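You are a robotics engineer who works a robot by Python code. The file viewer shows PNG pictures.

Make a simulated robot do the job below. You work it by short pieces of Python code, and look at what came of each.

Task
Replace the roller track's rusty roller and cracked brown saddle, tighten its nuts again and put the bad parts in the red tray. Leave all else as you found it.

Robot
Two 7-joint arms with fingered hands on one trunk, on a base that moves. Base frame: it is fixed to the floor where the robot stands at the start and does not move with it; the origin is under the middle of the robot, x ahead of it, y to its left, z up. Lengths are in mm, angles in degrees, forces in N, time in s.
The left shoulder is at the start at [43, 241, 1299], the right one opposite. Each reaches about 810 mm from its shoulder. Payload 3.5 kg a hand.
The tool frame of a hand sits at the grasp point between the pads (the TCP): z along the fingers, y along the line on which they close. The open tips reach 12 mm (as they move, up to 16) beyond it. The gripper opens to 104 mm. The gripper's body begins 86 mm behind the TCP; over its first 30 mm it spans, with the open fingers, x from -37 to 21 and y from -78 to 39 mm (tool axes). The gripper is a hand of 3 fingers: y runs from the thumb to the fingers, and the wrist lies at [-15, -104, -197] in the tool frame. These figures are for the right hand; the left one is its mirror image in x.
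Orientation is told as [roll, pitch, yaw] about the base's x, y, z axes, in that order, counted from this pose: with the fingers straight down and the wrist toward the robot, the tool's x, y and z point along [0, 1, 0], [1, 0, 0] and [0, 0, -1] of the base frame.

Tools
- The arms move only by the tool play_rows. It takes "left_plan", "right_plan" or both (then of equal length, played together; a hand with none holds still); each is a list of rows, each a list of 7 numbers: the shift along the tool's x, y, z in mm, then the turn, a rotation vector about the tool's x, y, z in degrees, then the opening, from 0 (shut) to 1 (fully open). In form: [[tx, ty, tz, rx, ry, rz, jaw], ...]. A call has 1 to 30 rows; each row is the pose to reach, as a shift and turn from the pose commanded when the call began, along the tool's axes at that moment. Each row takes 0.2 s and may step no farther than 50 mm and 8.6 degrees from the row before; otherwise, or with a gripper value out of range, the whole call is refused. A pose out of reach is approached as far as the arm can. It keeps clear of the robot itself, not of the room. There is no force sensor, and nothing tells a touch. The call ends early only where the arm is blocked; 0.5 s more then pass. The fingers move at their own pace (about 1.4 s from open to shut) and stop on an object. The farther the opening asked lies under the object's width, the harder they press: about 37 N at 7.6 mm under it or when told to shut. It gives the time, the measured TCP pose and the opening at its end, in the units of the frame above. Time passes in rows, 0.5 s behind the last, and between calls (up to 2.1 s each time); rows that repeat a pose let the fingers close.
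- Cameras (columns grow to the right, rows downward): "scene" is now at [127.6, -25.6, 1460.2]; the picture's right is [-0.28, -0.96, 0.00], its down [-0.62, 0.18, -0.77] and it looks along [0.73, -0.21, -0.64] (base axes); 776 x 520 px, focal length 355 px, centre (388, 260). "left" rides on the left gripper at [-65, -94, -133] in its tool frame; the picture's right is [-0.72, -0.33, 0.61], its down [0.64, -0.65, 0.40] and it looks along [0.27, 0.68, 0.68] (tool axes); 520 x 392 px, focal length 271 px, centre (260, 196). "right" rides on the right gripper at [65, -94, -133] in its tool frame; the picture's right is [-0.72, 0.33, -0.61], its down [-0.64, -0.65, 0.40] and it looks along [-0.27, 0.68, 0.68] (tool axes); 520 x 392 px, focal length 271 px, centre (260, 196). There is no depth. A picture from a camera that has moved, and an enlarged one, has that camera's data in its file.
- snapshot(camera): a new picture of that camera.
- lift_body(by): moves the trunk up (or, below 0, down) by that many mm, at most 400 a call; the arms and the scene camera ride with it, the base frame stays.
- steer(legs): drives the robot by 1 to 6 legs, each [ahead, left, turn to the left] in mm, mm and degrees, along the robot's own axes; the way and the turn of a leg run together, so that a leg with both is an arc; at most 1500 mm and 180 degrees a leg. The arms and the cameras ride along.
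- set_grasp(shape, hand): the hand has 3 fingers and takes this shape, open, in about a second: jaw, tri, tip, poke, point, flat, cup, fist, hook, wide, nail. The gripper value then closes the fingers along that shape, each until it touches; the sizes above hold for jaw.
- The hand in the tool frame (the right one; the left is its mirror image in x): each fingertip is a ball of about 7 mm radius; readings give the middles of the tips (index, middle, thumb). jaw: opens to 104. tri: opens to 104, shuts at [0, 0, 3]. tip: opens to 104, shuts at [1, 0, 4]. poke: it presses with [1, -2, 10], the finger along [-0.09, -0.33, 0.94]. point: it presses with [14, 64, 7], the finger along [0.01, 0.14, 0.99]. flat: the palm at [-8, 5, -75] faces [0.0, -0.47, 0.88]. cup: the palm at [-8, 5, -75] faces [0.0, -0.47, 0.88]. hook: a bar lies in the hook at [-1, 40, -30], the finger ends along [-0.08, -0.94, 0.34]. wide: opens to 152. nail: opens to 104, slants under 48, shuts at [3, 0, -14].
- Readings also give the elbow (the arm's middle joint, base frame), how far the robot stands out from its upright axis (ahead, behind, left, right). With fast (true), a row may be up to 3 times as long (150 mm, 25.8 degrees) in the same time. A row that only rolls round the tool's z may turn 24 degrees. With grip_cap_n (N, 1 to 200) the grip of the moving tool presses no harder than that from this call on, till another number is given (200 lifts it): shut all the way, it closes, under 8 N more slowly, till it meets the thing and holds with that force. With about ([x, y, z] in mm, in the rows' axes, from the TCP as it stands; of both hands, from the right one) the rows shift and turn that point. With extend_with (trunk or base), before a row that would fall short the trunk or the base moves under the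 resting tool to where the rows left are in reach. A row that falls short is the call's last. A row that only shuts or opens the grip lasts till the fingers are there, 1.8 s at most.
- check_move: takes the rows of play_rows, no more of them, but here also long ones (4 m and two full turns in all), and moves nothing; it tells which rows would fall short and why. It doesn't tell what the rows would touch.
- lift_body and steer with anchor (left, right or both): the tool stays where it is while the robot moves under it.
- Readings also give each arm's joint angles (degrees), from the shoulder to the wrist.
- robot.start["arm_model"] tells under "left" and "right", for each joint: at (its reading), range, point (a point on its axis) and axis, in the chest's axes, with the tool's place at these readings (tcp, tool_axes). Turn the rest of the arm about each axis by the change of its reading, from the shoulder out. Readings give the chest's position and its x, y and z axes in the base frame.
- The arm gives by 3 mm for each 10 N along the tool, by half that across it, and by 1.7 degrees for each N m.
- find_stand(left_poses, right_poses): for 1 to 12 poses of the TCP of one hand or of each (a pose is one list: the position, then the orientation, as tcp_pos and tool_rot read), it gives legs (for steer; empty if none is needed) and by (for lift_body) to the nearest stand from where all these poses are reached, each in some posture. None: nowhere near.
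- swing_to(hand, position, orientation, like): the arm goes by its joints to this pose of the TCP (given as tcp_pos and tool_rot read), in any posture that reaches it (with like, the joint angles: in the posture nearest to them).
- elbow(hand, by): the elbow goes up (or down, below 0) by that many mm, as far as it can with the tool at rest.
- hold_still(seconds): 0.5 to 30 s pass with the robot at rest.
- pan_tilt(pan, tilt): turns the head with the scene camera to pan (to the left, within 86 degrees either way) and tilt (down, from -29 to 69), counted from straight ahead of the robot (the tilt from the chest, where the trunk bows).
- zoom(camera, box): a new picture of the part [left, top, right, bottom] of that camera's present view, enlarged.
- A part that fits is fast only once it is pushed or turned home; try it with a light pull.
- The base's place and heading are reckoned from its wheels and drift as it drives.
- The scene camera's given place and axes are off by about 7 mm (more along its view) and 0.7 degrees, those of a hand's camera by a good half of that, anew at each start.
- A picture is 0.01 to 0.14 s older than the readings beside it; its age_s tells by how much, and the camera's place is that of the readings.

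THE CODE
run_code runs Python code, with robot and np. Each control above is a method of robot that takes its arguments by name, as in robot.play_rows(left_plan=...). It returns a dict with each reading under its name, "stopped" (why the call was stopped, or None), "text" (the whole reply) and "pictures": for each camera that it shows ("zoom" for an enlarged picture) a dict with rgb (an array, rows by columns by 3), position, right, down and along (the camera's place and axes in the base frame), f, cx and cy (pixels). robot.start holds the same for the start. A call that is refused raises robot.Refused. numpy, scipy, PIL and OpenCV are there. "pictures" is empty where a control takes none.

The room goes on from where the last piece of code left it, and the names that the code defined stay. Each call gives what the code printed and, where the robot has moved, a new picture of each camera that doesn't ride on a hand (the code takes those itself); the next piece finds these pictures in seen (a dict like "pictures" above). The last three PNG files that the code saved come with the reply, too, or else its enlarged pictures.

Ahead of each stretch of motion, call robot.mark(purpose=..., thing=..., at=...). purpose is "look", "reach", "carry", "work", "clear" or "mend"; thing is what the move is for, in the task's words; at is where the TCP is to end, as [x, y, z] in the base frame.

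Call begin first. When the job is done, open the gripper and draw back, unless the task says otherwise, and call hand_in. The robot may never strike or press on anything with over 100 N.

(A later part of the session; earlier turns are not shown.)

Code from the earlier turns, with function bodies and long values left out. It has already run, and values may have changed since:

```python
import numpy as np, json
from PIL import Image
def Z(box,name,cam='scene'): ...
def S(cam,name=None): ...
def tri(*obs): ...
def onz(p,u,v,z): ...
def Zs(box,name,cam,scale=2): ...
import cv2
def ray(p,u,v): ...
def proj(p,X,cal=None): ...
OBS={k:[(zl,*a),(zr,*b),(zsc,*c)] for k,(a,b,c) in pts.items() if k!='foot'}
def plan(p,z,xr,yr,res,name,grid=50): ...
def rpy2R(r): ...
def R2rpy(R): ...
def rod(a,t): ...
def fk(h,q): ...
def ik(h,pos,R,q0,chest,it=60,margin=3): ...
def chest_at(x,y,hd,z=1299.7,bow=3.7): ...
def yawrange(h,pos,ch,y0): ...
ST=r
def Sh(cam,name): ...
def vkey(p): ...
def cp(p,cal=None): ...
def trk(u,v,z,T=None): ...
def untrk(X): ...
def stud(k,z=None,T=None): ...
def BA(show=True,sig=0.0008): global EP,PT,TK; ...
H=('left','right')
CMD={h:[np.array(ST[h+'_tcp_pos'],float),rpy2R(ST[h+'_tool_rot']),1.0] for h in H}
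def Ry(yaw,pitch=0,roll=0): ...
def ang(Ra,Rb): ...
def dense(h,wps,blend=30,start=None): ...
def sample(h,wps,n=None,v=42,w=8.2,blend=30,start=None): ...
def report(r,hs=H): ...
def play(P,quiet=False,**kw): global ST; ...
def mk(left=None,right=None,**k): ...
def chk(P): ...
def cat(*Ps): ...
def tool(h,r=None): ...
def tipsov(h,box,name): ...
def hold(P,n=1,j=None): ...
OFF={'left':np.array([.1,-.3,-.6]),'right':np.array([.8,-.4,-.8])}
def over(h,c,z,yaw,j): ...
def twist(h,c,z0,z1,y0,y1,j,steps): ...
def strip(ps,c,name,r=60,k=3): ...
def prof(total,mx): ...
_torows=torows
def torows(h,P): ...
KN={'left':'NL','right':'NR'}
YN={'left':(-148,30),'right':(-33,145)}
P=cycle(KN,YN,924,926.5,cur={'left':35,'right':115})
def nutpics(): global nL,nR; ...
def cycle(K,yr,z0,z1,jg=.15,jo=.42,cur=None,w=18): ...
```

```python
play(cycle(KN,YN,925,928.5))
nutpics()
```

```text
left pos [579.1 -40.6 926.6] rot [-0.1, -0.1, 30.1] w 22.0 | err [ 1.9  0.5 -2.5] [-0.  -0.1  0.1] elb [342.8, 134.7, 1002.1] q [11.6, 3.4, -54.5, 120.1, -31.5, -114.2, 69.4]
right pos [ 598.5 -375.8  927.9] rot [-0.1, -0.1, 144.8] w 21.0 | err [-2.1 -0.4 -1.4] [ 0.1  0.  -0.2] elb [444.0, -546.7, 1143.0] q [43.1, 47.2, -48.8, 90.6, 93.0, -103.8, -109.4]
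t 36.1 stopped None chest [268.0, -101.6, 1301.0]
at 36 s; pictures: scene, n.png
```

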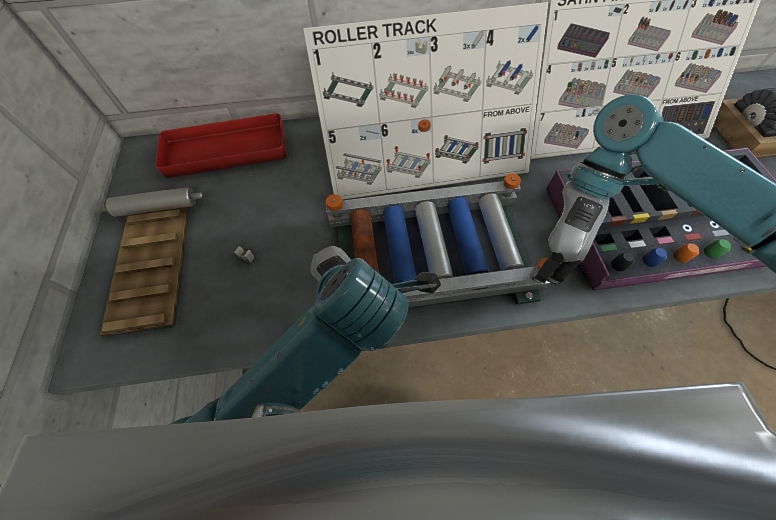

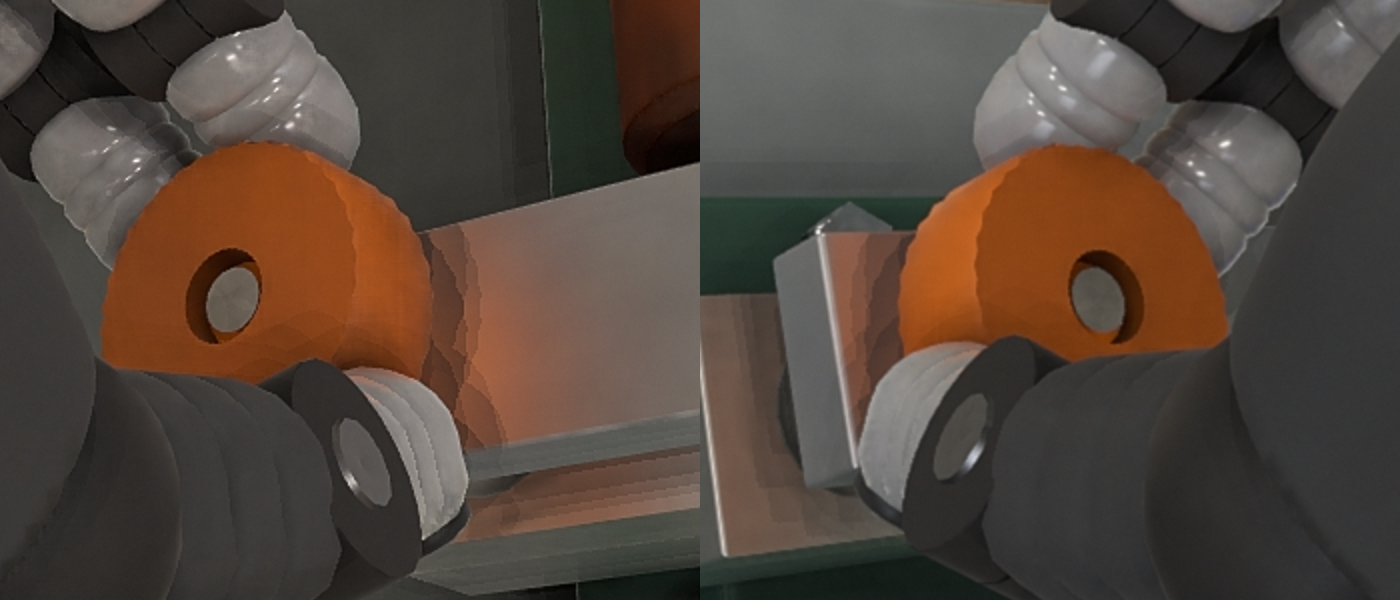

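```python
YN={'left':(-153,25),'right':(-33,145)}
play(cycle(KN,YN,925.5,929.5,cur={'left':30,'right':145}))
nutpics()
```

```text
left pos [577.4 -41.5 928. ] rot [-0.1, 0.2, 25.1] w 21.1 | err [ 0.5 -0.4 -2.1] [-0.2  0.1  0.1] elb [356.8, 150.9, 1003.9] q [13.7, 6.4, -56.3, 122.1, -26.9, -113.8, 68.5]
right pos [ 599.9 -376.6  927.5] rot [-0.2, -0.4, 144.7] w 23.9 | err [-0.7 -1.2 -2.8] [ 0.4  0.2 -0.3] elb [445.6, -550.6, 1140.8] q [43.6, 47.4, -49.3, 90.4, 93.6, -103.6, -109.5]
t 43.4 stopped None chest [269.1, -102.3, 1299.1]
at 43 s; pictures: scene, n.png
```

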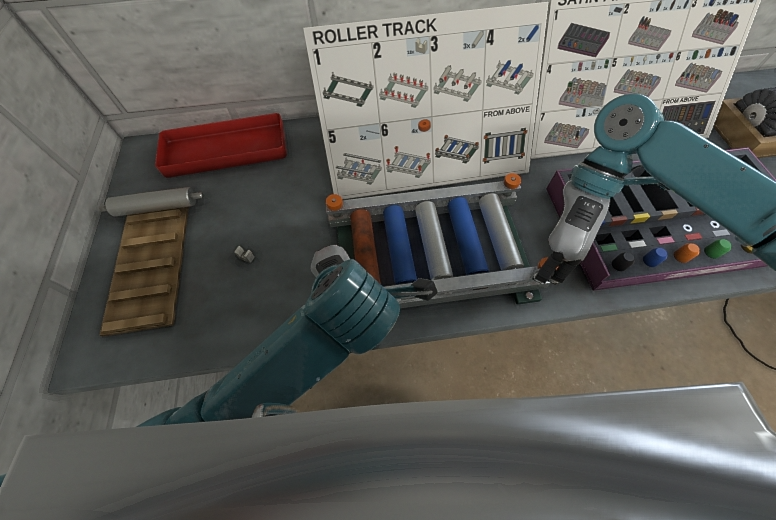

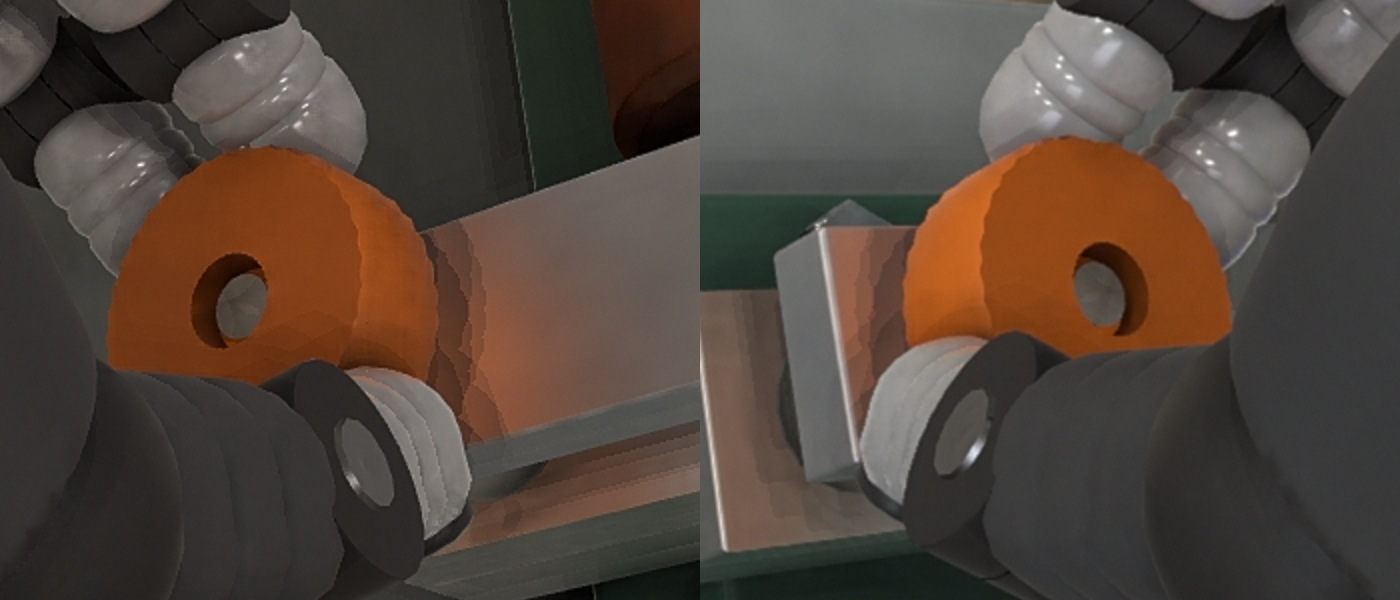

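```python
play(cycle(KN,YN,926,930))
nutpics()
```

```text
left pos [577.5 -41.5 928.4] rot [0.1, 0.0, 25.2] w 21.8 | err [ 0.6 -0.4 -2.2] [0.1 0.  0.2] elb [365.9, 155.8, 1006.7] q [15.2, 7.4, -57.8, 121.8, -25.6, -114.5, 70.6]
right pos [ 599.8 -376.8  926.8] rot [0.0, -0.3, 144.6] w 22.3 | err [-0.8 -1.4 -4. ] [ 0.2  0.2 -0.4] elb [444.9, -544.4, 1137.4] q [43.0, 46.9, -48.2, 90.2, 92.9, -104.4, -109.3]
t 50.5 stopped None chest [267.6, -100.7, 1300.8]
at 51 s; pictures: scene, n.png
```

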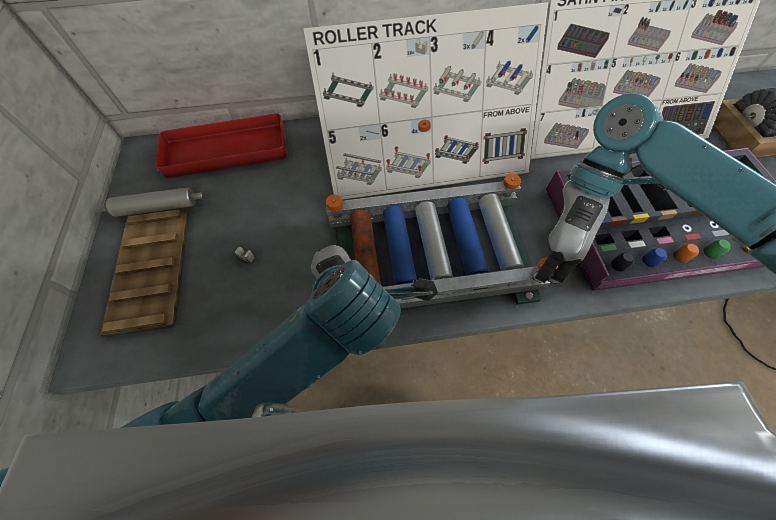

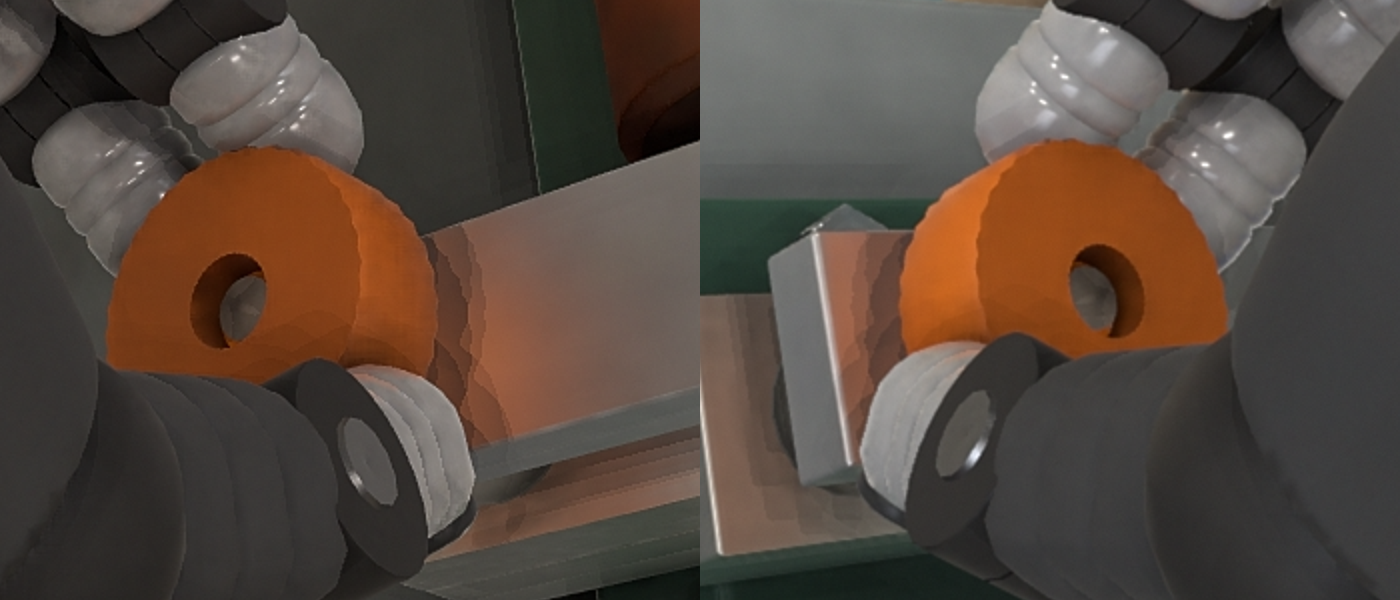

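```python
def omask(im):
    a=im.astype(float);return (a[...,0]>1.7*a[...,1])&(a[...,1]>1.6*a[...,2])&(a[...,0]>60)
def edge(im):
    g=cv2.GaussianBlur(im.astype(np.float32),(0,0),1.5)
    return np.sqrt((cv2.Sobel(g,cv2.CV_32F,1,0)**2+cv2.Sobel(g,cv2.CV_32F,0,1)**2).sum(-1))**.5
def shift(a,b,box,m=45):
    l,t,r,bt=box;A=edge(a)[t:bt,l:r];B=edge(b)[t-m:bt+m,l-m:r+m]
    R=cv2.matchTemplate(B,A,cv2.TM_CCOEFF_NORMED);_,q,_,(x,y)=cv2.minMaxLoc(R)
    return np.array([x-m,y-m]),round(q,2)
BOX={'left':((300,250,580,440),(680,240,900,640)),'right':((470,240,740,430),(190,290,400,600))}
def rises(old):
    out={}
    for h,p in(('left',nL),('right',nR)):
        a,q1=shift(old[h]['rgb'],p['rgb'],BOX[h][0]);b,q2=shift(old[h]['rgb'],p['rgb'],BOX[h][1])
        d=a-b;dirv=np.array([-6.9,-2.8]) if h=='left' else np.array([6.9,-2.8])
        out[h]=round(float(d@dirv/(dirv@dirv)),2);print(h,a,b,q1,q2,'rise',out[h])
    return out
NCY=6
for i in range(4):
    old={'left':nL,'right':nR}
    z=926.6+.62*i
    play(cycle(KN,YN,z,z+4));NCY+=1
    nutpics();o=rises(old)
    if max(o.values())>1.4 or min(o.values())<.1: break
print(NCY)
```

```text
left pos [578.5 -42.2 927.8] rot [0.0, 0.1, 25.0] w 19.2 | err [ 1.6 -1.1 -3.4] [-0.   0.1 -0. ] elb [366.3, 157.5, 1006.5] q [15.9, 7.7, -58.0, 122.0, -24.5, -114.9, 71.1]
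right pos [ 599.7 -376.8  927.1] rot [0.1, -0.2, 144.6] w 22.6 | err [-0.9 -1.4 -4.3] [ 0.   0.2 -0.4] elb [441.9, -544.2, 1139.9] q [43.3, 47.1, -48.6, 90.4, 93.2, -104.1, -109.0]
t 57.6 stopped None chest [267.7, -100.6, 1300.3]
left [-1  5] [-1  5] 0.84 0.94 rise 0.0
right [ 2 -1] [-1  0] 0.85 0.9 rise 0.42
7
at 58 s; pictures: scene, n.png
```

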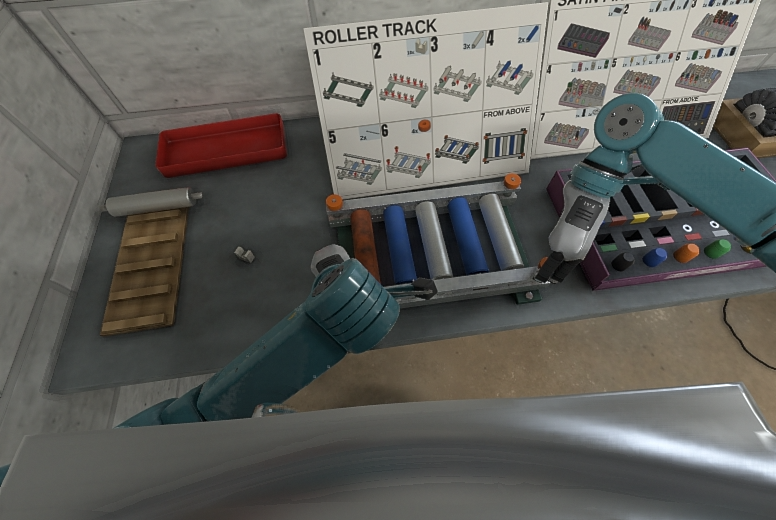

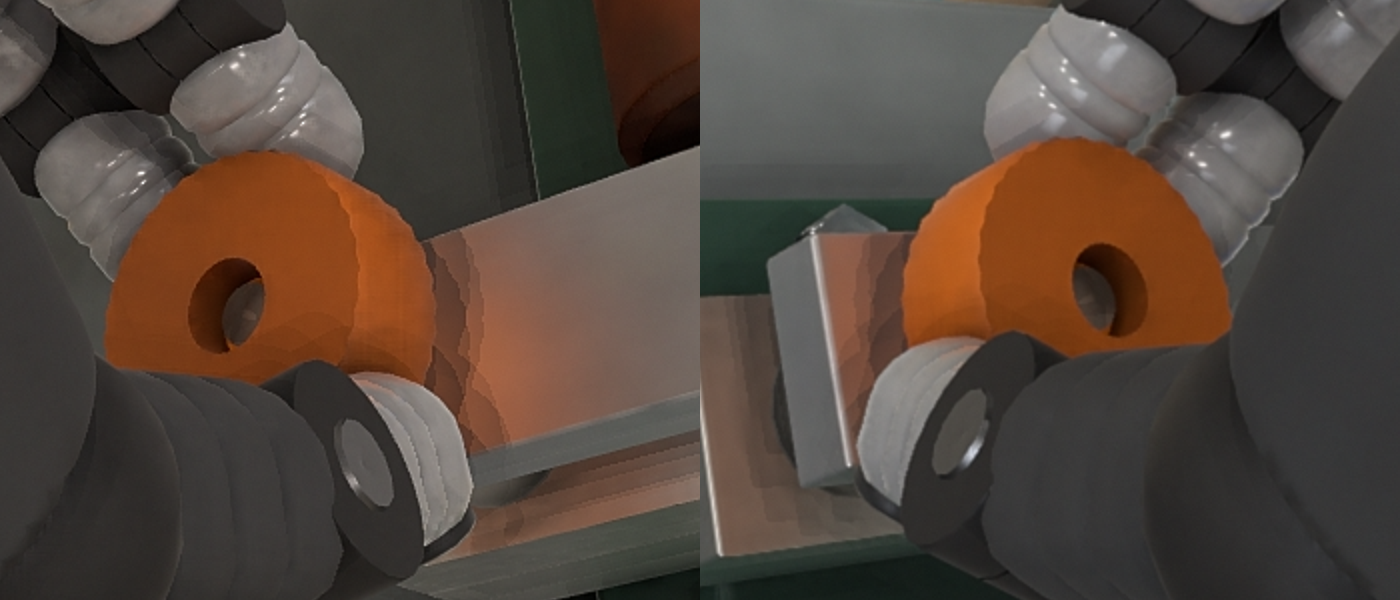

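```python
YN={'left':(-155,20),'right':(-33,145)};cur={'left':25,'right':145}
BOX['left']=((300,250,580,440),(680,130,990,640))
for i in range(3):
    old={'left':nL,'right':nR}
    z=926.6+.62*(NCY-6)
    play(cycle(KN,YN,z,z+3.2,cur=cur));NCY+=1
    nutpics();o=rises(old)
    if (o['right']>1.4) or (cur is None and o['left']>1.6): break
    cur=None
print(NCY)
```

```text
left pos [576.7 -41.  927.9] rot [-0.1, -0.1, 20.2] w 22.1 | err [ 0.1  0.1 -3.1] [-0.1 -0.1  0.2] elb [374.5, 173.2, 1010.3] q [17.3, 10.8, -59.9, 123.6, -21.0, -112.7, 70.5]
right pos [ 598.5 -377.   928.6] rot [0.1, -0.1, 144.6] w 21.8 | err [-2.1 -1.6 -2.6] [-0.   0.1 -0.4] elb [442.0, -544.5, 1140.2] q [43.2, 47.3, -48.8, 90.4, 93.2, -103.8, -109.2]
t 64.9 stopped None chest [267.2, -102.0, 1301.0]
left [ -3 -13] [-32 -32] 0.8 0.27 rise -4.57
right [9 7] [5 8] 0.85 0.93 rise 0.55
left pos [576.7 -41.2 929.9] rot [-0.2, 0.0, 20.2] w 23.8 | err [ 0.1 -0.1 -1.7] [-0.2 -0.1  0.2] elb [377.6, 172.9, 1013.4] q [18.8, 11.4, -60.9, 124.0, -19.5, -113.8, 72.0]
right pos [ 598.3 -375.5  930.3] rot [-0.1, 0.1, 145.1] w 23.0 | err [-2.3 -0.1 -1.5] [ 0.  -0.1  0.1] elb [442.3, -549.3, 1144.0] q [43.5, 47.3, -48.9, 90.8, 93.2, -104.0, -109.1]
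t 72.1 stopped None chest [267.1, -101.9, 1300.9]
left [-11   2] [44  0] 0.8 0.8 rise 6.74
right [2 1] [-19   1] 0.81 0.76 rise 2.61
9
at 72 s; pictures: scene, n.png
```

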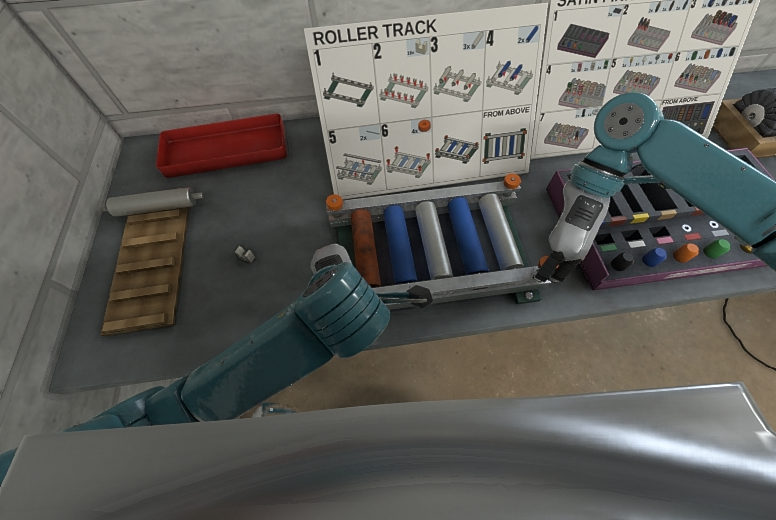

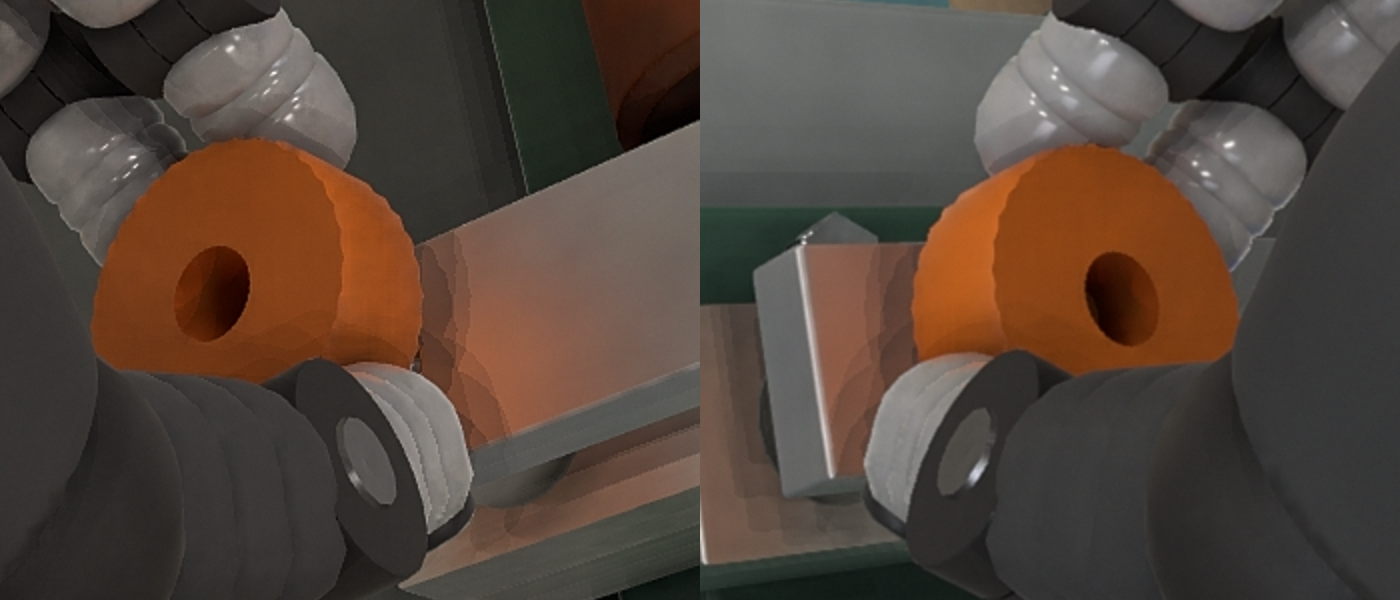

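```python
TZ=852.6
REST={'NL':trk(-50,250,TZ),'FL':trk(110,250,TZ),'NR':trk(-45,-228,TZ),'FR':trk(45,-228,TZ)}
INH={'NL':(nL,),'NR':(nR,)}
j=.15
P=mk(left=[over('left',stud('NL'),950,20,j)],right=[over('right',stud('NR'),950,145,j)],v=12)
st={h:P[h][-1] for h in H}
WL=[over('left',stud('NL'),965,15,j),over('left',REST['NL'],945,-30,j),over('left',REST['NL'],880,-40,j)]
WR=[over('right',stud('NR'),965,135,j),over('right',REST['NR'],955,30,j),over('right',REST['NR'],880,10,j)]
n=max(sample('left',WL,start=st['left']),sample('right',WR,start=st['right']))
P=cat(P,{'left':sample('left',WL,n,start=st['left']),'right':sample('right',WR,n,start=st['right'])})
P=cat(P,{'left':[over('left',REST['NL'],z,-40,j) for z in(872,867)],'right':[over('right',REST['NR'],z,10,j) for z in(872,867)]})
chk(P)
robot.mark(purpose='carry',thing='near nuts to the bench',at=[float(x) for x in REST['NL']+[0,0,13]])
play(P)
nutpics()
```

```text
23 rows: every row is in reach
left fingertips at the last pose, as now bent (base frame): [[621.0, 31.0, 864.0], [633.0, 43.0, 863.0], [597.0, 57.0, 865.0]]
right fingertips at the last pose, as now bent (base frame): [[666.0, -417.0, 863.0], [671.0, -433.0, 863.0], [634.0, -427.0, 865.0]]
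left pos [611.3  46.9 866.6] rot [0.1, -0.1, -40.2] w 25.0 | err [ 0.7  0.6 -1. ] [ 0.  -0.1 -0.2] elb [351.1, 330.8, 1068.6] q [13.5, 42.4, -43.0, 118.8, 29.9, -57.3, 11.9]
right pos [ 652.9 -425.7  866.5] rot [0.2, -0.1, 9.7] w 23.1 | err [ 1.8  0.3 -1.3] [ 0.2 -0.1 -0.3] elb [324.1, -603.0, 1145.1] q [8.4, 62.5, -35.3, 112.3, 29.4, -44.6, 39.2]
t 77.0 stopped None chest [268.2, -100.0, 1299.9]
at 77 s; pictures: scene, n.png
```

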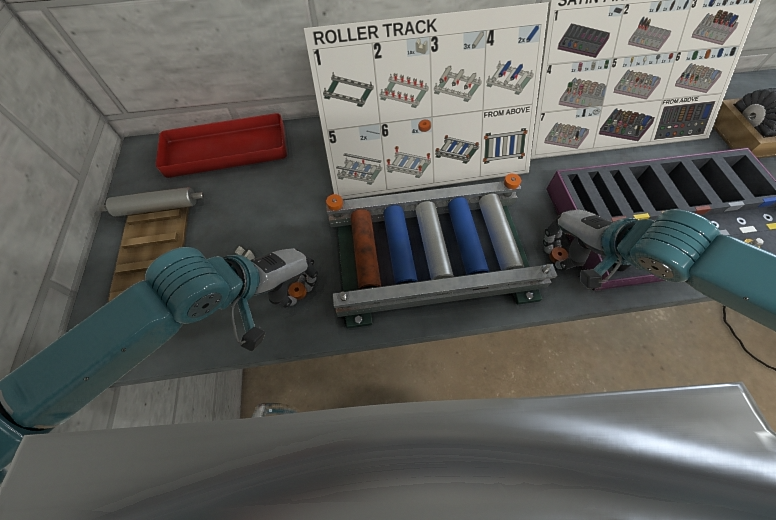

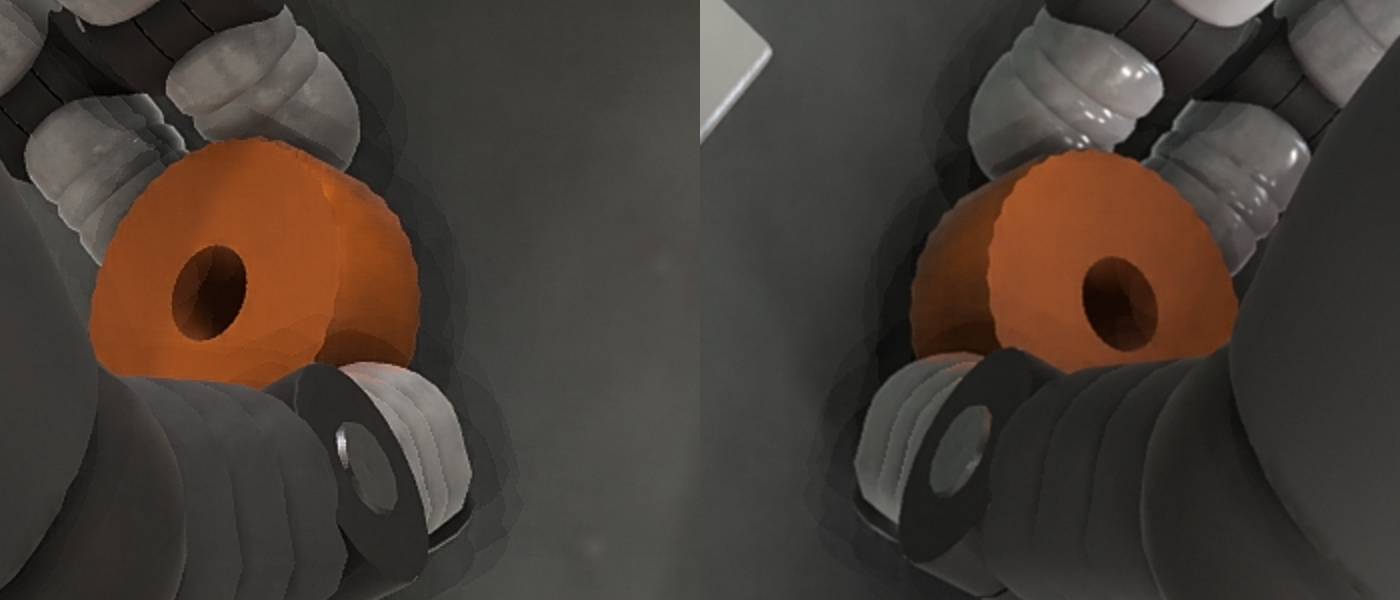

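```python
play({'left':[over('left',REST['NL'],z,-40,j) for z in(864.5,862.5)],'right':[over('right',REST['NR'],z,10,j) for z in(864.5,862.5)]})
YF={'left':(-108,66),'right':(-62,112)};KF={'left':'FL','right':'FR'}
P={h:[[CMD[h][0],CMD[h][1],.42]] for h in H}
WL=[over('left',REST['NL'],945,-45,.45),over('left',stud('FL'),985,-100,.47),over('left',stud('FL'),955,-108,.47)]
WR=[over('right',REST['NR'],945,8,.45),over('right',stud('FR'),985,-52,.47),over('right',stud('FR'),955,-62,.47)]
st={h:P[h][-1] for h in H}
n=max(sample('left',WL,start=st['left']),sample('right',WR,start=st['right']))
P=cat(P,{'left':sample('left',WL,n,start=st['left']),'right':sample('right',WR,n,start=st['right'])})
T={h:twist(h,stud(KF[h]),924,924,*YF[h],.2,[1]*10) for h in H}
chk(cat(P,{h:[over(h,stud(KF[h]),924,YF[h][0],.4)] for h in H},T))
robot.mark(purpose='reach',thing='far nuts of the roller track',at=[float(x) for x in stud('FL',924)])
play(P)
l3=Sh('left','l.png');r3=Sh('right','r.png')
```

```text
left pos [611.9  48.1 861.8] rot [0.2, 0.1, -39.9] w 25.0 | err [ 1.3  1.8 -1.3] [ 0.2 -0.1  0.1] elb [345.6, 327.4, 1067.1] q [13.2, 42.1, -43.2, 117.9, 29.5, -56.5, 11.7]
right pos [ 651.9 -425.   862. ] rot [0.2, -0.1, 9.7] w 23.1 | err [ 0.8  1.  -1.3] [ 0.2 -0.1 -0.3] elb [325.6, -600.5, 1144.8] q [8.3, 61.9, -35.5, 111.5, 28.9, -44.2, 38.9]
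t 77.7 stopped None chest [268.2, -100.0, 1299.9]
24 rows: every row is in reach
left fingertips at the last pose, as now bent (base frame): [[778.0, -13.0, 921.0], [763.0, -3.0, 920.0], [759.0, -42.0, 922.0]]
right fingertips at the last pose, as now bent (base frame): [[772.0, -348.0, 921.0], [789.0, -340.0, 920.0], [790.0, -378.0, 922.0]]
left pos [760.6 -21.7 954.9] rot [-0.1, -0.1, -108.0] w 48.2 | err [ 0.6 -0.1 -0.7] [-0.1  0.1 -0. ] elb [550.9, 190.9, 1159.1] q [62.2, 13.5, -51.9, 53.8, 84.8, -85.8, -79.8]
right pos [ 787.8 -355.4  954.9] rot [0.0, -0.2, -62.3] w 48.1 | err [-0.3  0.2 -0.9] [-0.2 -0.1 -0.3] elb [496.1, -417.6, 1089.8] q [44.0, 17.6, -37.9, 84.9, -1.8, -108.6, 85.4]
t 81.9 stopped None chest [268.1, -100.0, 1299.9]
at 82 s; pictures: scene, l.png, r.png
```

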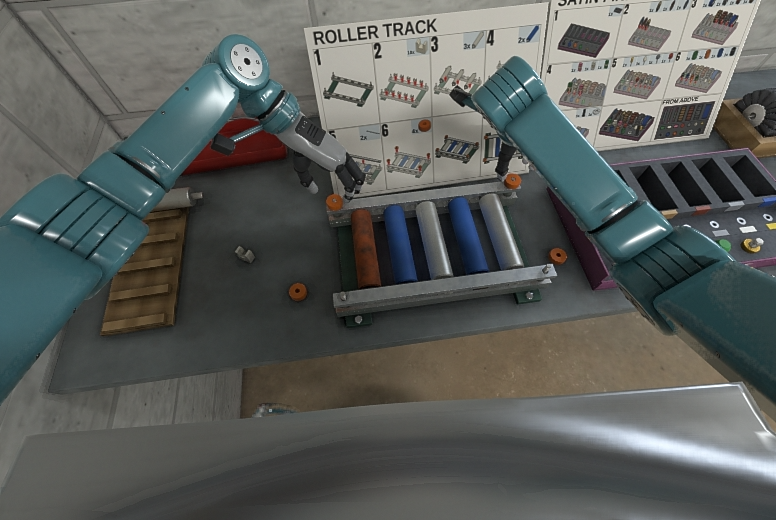

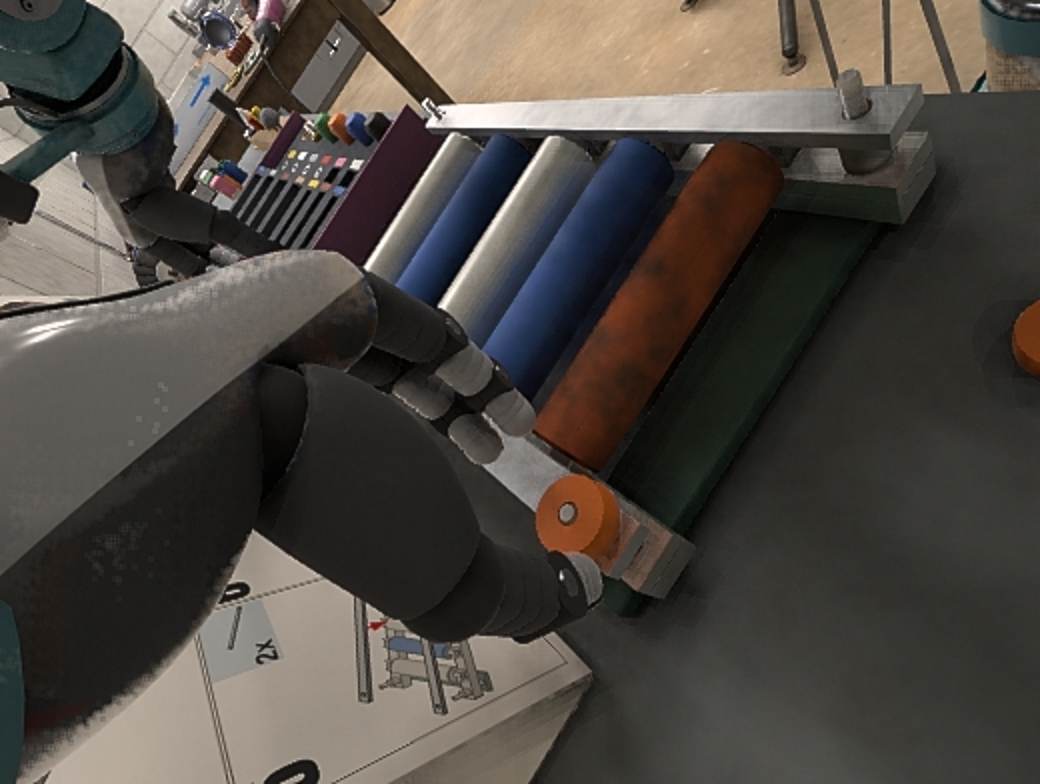

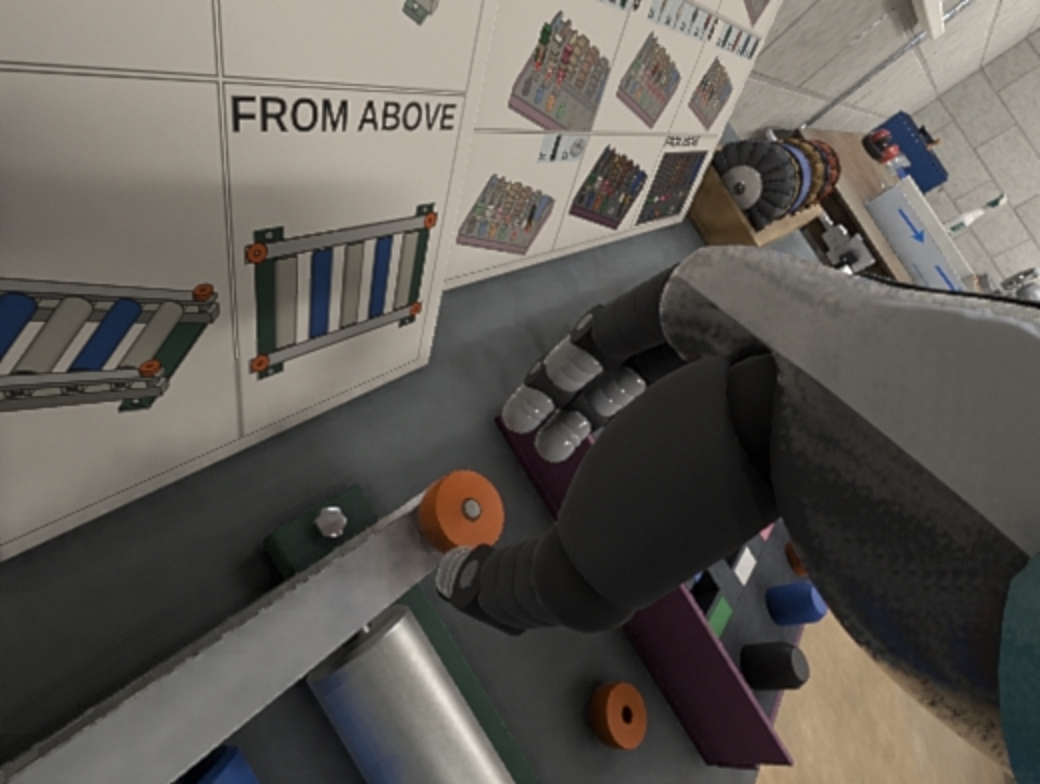

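```python
d1=Zs([250,220,360,310],'z1.png','left',2)
d2=Zs([190,215,290,295],'z2.png','right',2)
d3=Zs([395,25,485,120],'z3.png','left',2)
print(proj(d1,stud('FL')),proj(d2,stud('FR')),proj(d3,stud('NL')))
```

```text
[337.95378377 315.0307272 ] [491.47285823 389.60378358] [402.72064583  94.95490922]
at 82 s; pictures: z1.png, z2.png, z3.png
```

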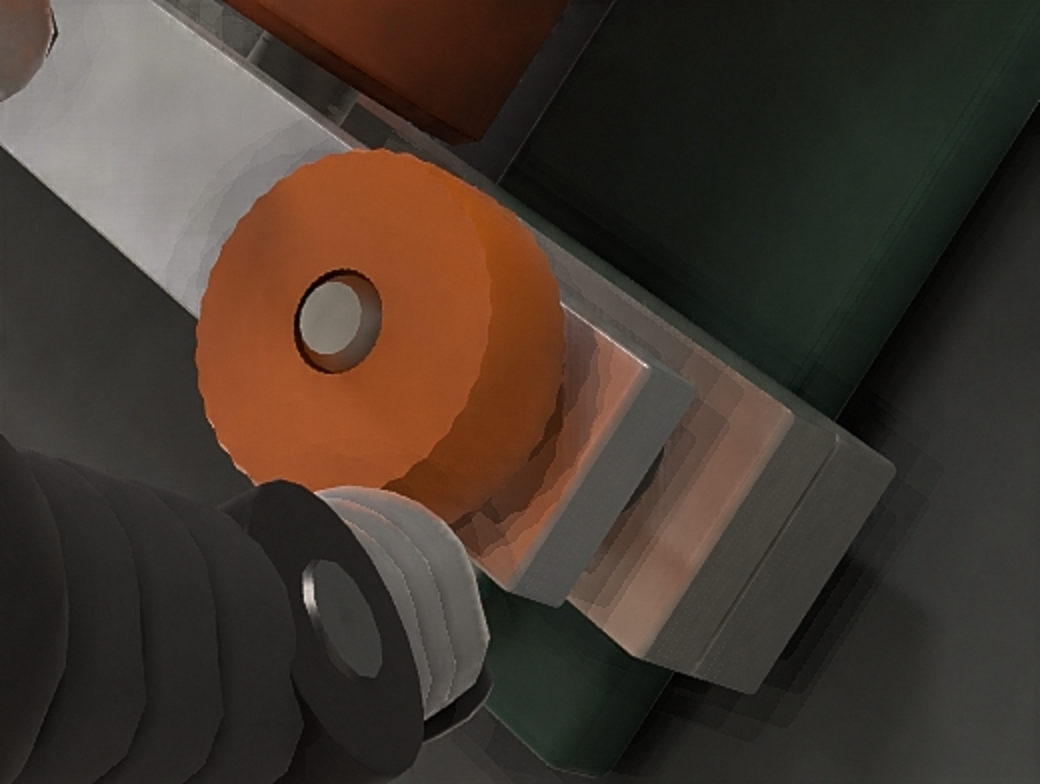

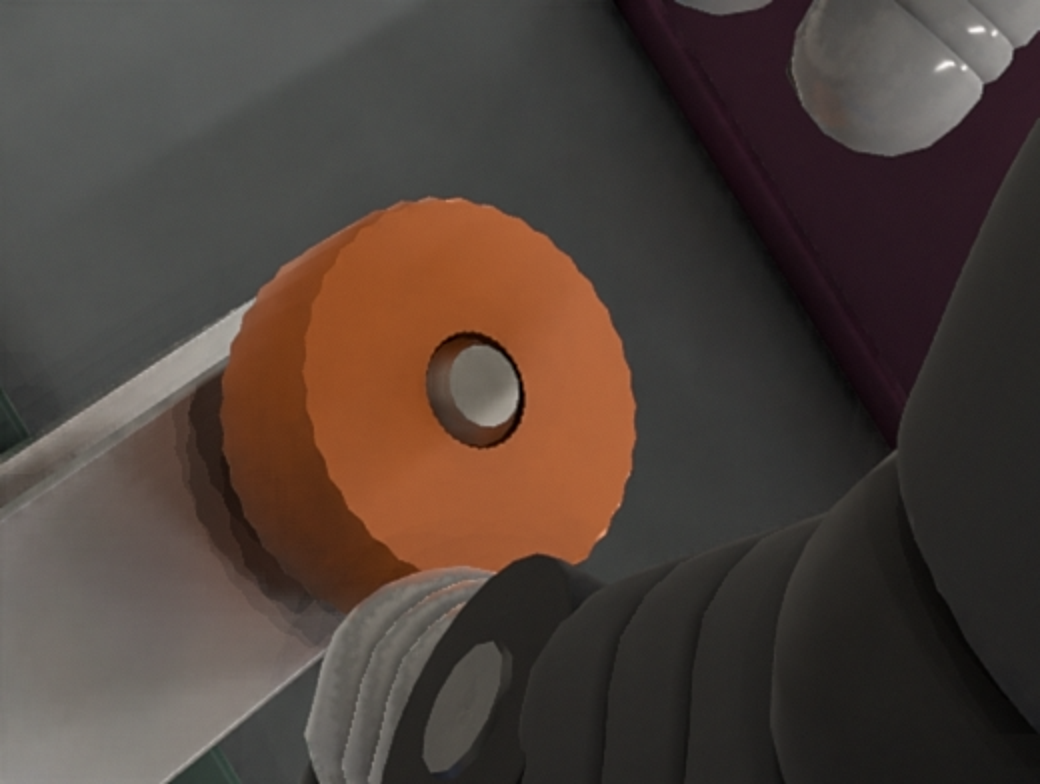

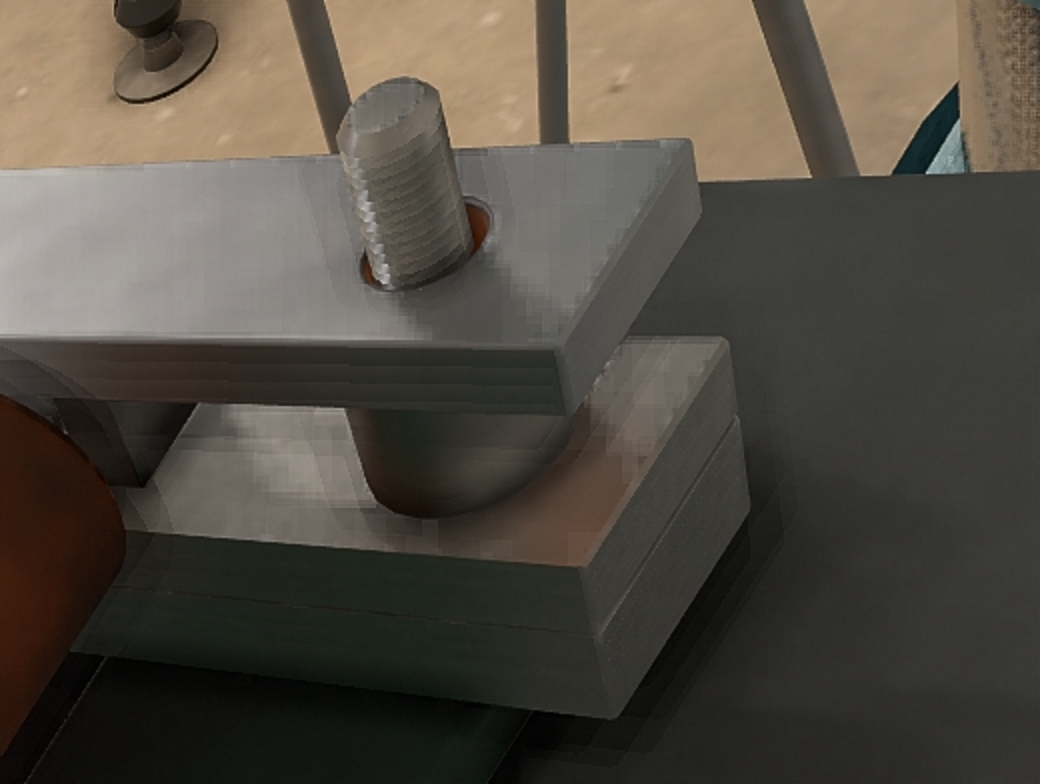

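```python
OBS['FL']+=[(d1,330,317)];OBS['FR']+=[(d2,484,385)];OBS['NL']+=[(d3,388,106)]
OBS['railFLbot']+=[(d1,896,466)];OBS['barFL']+=[(d1,696,390)]
OBS['railbot']+=[(d3,751,507)];OBS['barNLtop']+=[(d3,691,139)];OBS['barNL']+=[(d3,702,208)]
BA(False)
for n in('barNL','barNLtop','railbot','pk4L','pk5R','sad1','sad3'):print(n,untrk(PT[n]))
OFF={'left':np.array([.6,.3,-.9]),'right':np.array([.5,.2,-1.])}
NC={'left':np.array([3,1.2,0]),'right':np.array([-3,1.2,0])}
P={h:[over(h,stud(KF[h]),z,YF[h][0],.44) for z in(945,932,925,924)]+[over(h,stud(KF[h]),924,YF[h][0],.19)] for h in H}
robot.mark(purpose='work',thing='unscrew the far nuts',at=[float(x) for x in stud('FL',924)])
P=cat(P,{h:twist(h,stud(KF[h]),924,924.6,*YF[h],.19,[.3,.5,.7]+[1]*9+[.5]) for h in H})
play(P,grip_cap_n=200)
nutpics();NCY=1
print(ST['left_fingertips'],ST['right_fingertips'])
```

```text
{'scene': array([  0.58,  -0.65,   0.22,  -4.48,  -4.49, -11.11]), 'left': array([-0.22,  0.1 , -0.01,  0.69,  2.08,  0.08]), 'right': array([-0.06, -0.24, -0.2 ,  0.52,  2.64, -2.82])} EP [ 1.36 -1.25  0.1 ] TK [ 682.25 -198.85    4.22   92.99  167.79  928.19] +- [0.46 0.48 0.1  0.18 0.31 2.08]
barNL [-104.   184.5  903.3]
barNLtop [-104.   184.4  911.7]
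railbot [-105.6  184.4  862.9]
pk4L [-100.8  -48.3  886.5]
pk5R [-100.7 -137.9  886.5]
sad1 [ 28.8 340.5 852. ]
sad3 [ 40.8 333.7 876.3]
left pos [764.3 -25.6 925. ] rot [-0.2, -0.2, 66.1] w 24.3 | err [-0.   1.7 -0.5] [ 0.1 -0.3  0.1] elb [512.3, 81.5, 1105.0] q [48.8, -7.1, -49.7, 63.4, -7.0, -111.5, 104.1]
right pos [ 783.  -362.   925.6] rot [-0.3, 0.2, 108.9] w 22.5 | err [-1.5 -0.2  0. ] [-0.1 -0.4 -3.1] elb [561.7, -414.3, 1199.3] q [70.3, 18.5, -52.9, 18.3, 89.7, -92.9, -115.7]
t 86.8 stopped None chest [268.0, -99.6, 1300.3]
[[-6.3, 16.8, 2.4], [12.0, 18.4, 3.6], [-0.3, -17.5, 2.1]] [[5.9, 16.1, 2.4], [-10.4, 18.9, 3.6], [-0.6, -17.0, 1.4]]
at 87 s; pictures: scene, n.png
```

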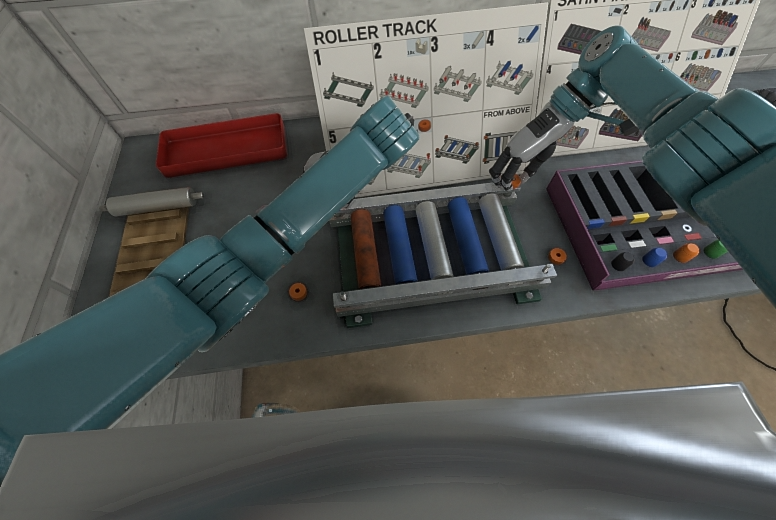

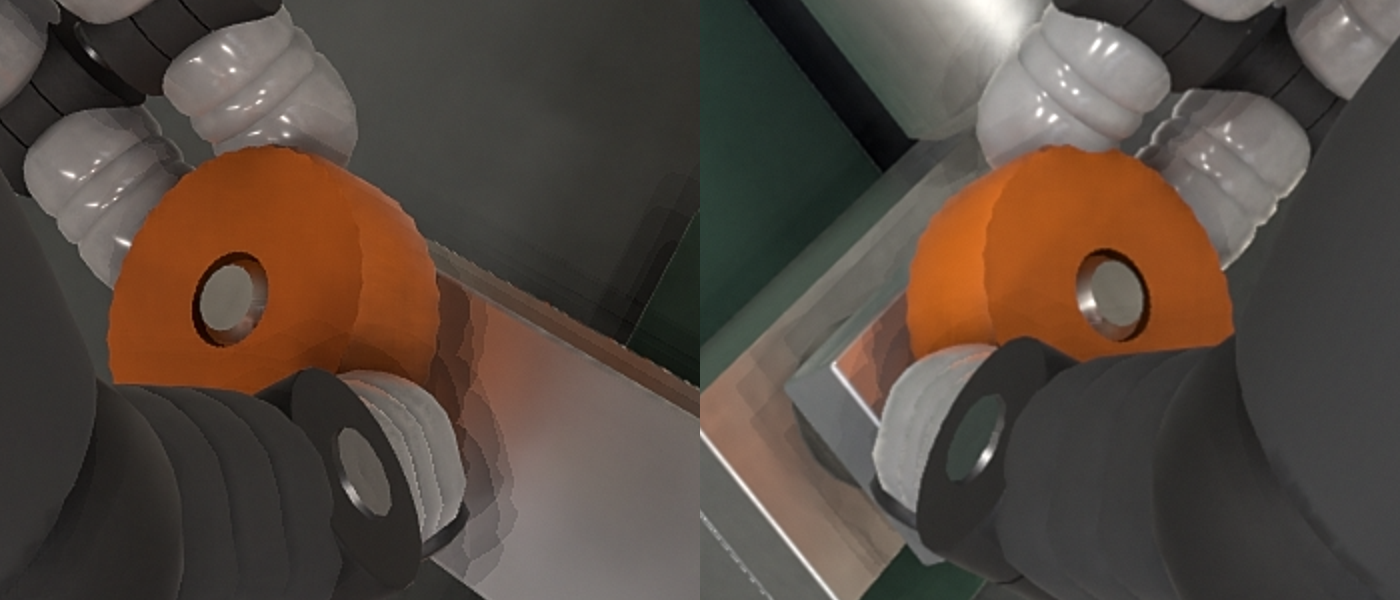

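```python
print(ST['text'][-600:])
YF={'left':(-108,64),'right':(-68,104)}
play(cycle(KF,YF,924.6,925.2,cur={'left':66,'right':112}),grip_cap_n=16);NCY=2
nutpics()
```

```text
.9, 18.3, 89.7, -92.9, -115.7]
right_elbow: [561.7, -414.3, 1199.3]
right hand out of reach, approached as far as the arm can: row 18 (row 18: the arm is stretched; short by 2.0 mm and 3.0 degrees)
left joints allow a turn about the tool's z of: [190.0, -30.0]
right joints allow a turn about the tool's z of: [240.0, 0.0]
trunk travel left (down, up): [-394.0, 360.0]
robot x, y, heading: [244.7, -98.5, 0.0]
stands out: [632.0, 240.0, 299.0, 407.0]
chest position: [268.0, -99.6, 1300.3]
chest axes: [[0.9979, 0.0007, -0.064], [-0.0007, 1.0, 0.0], [0.064, 0.0, 0.9979]]
head pan, tilt: [-4.1, 62.0]
left pos [764.4 -25.7 923.8] rot [-0.2, -0.2, 64.0] w 23.4 | err [ 0.2  1.7 -2.3] [ 0.1 -0.3 -0. ] elb [521.5, 97.6, 1113.9] q [52.5, -3.0, -58.7, 65.7, 3.7, -111.5, 108.7]
right pos [ 782.8 -359.6  925.7] rot [-0.2, 0.0, 101.1] w 20.9 | err [-1.4  1.8 -0.5] [ 0.  -0.2 -2.9] elb [545.5, -453.0, 1180.2] q [65.2, 26.1, -53.6, 35.3, 94.0, -87.7, -101.3]
t 94.3 stopped None chest [267.6, -100.1, 1300.4]
at 94 s; pictures: scene, n.png
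```

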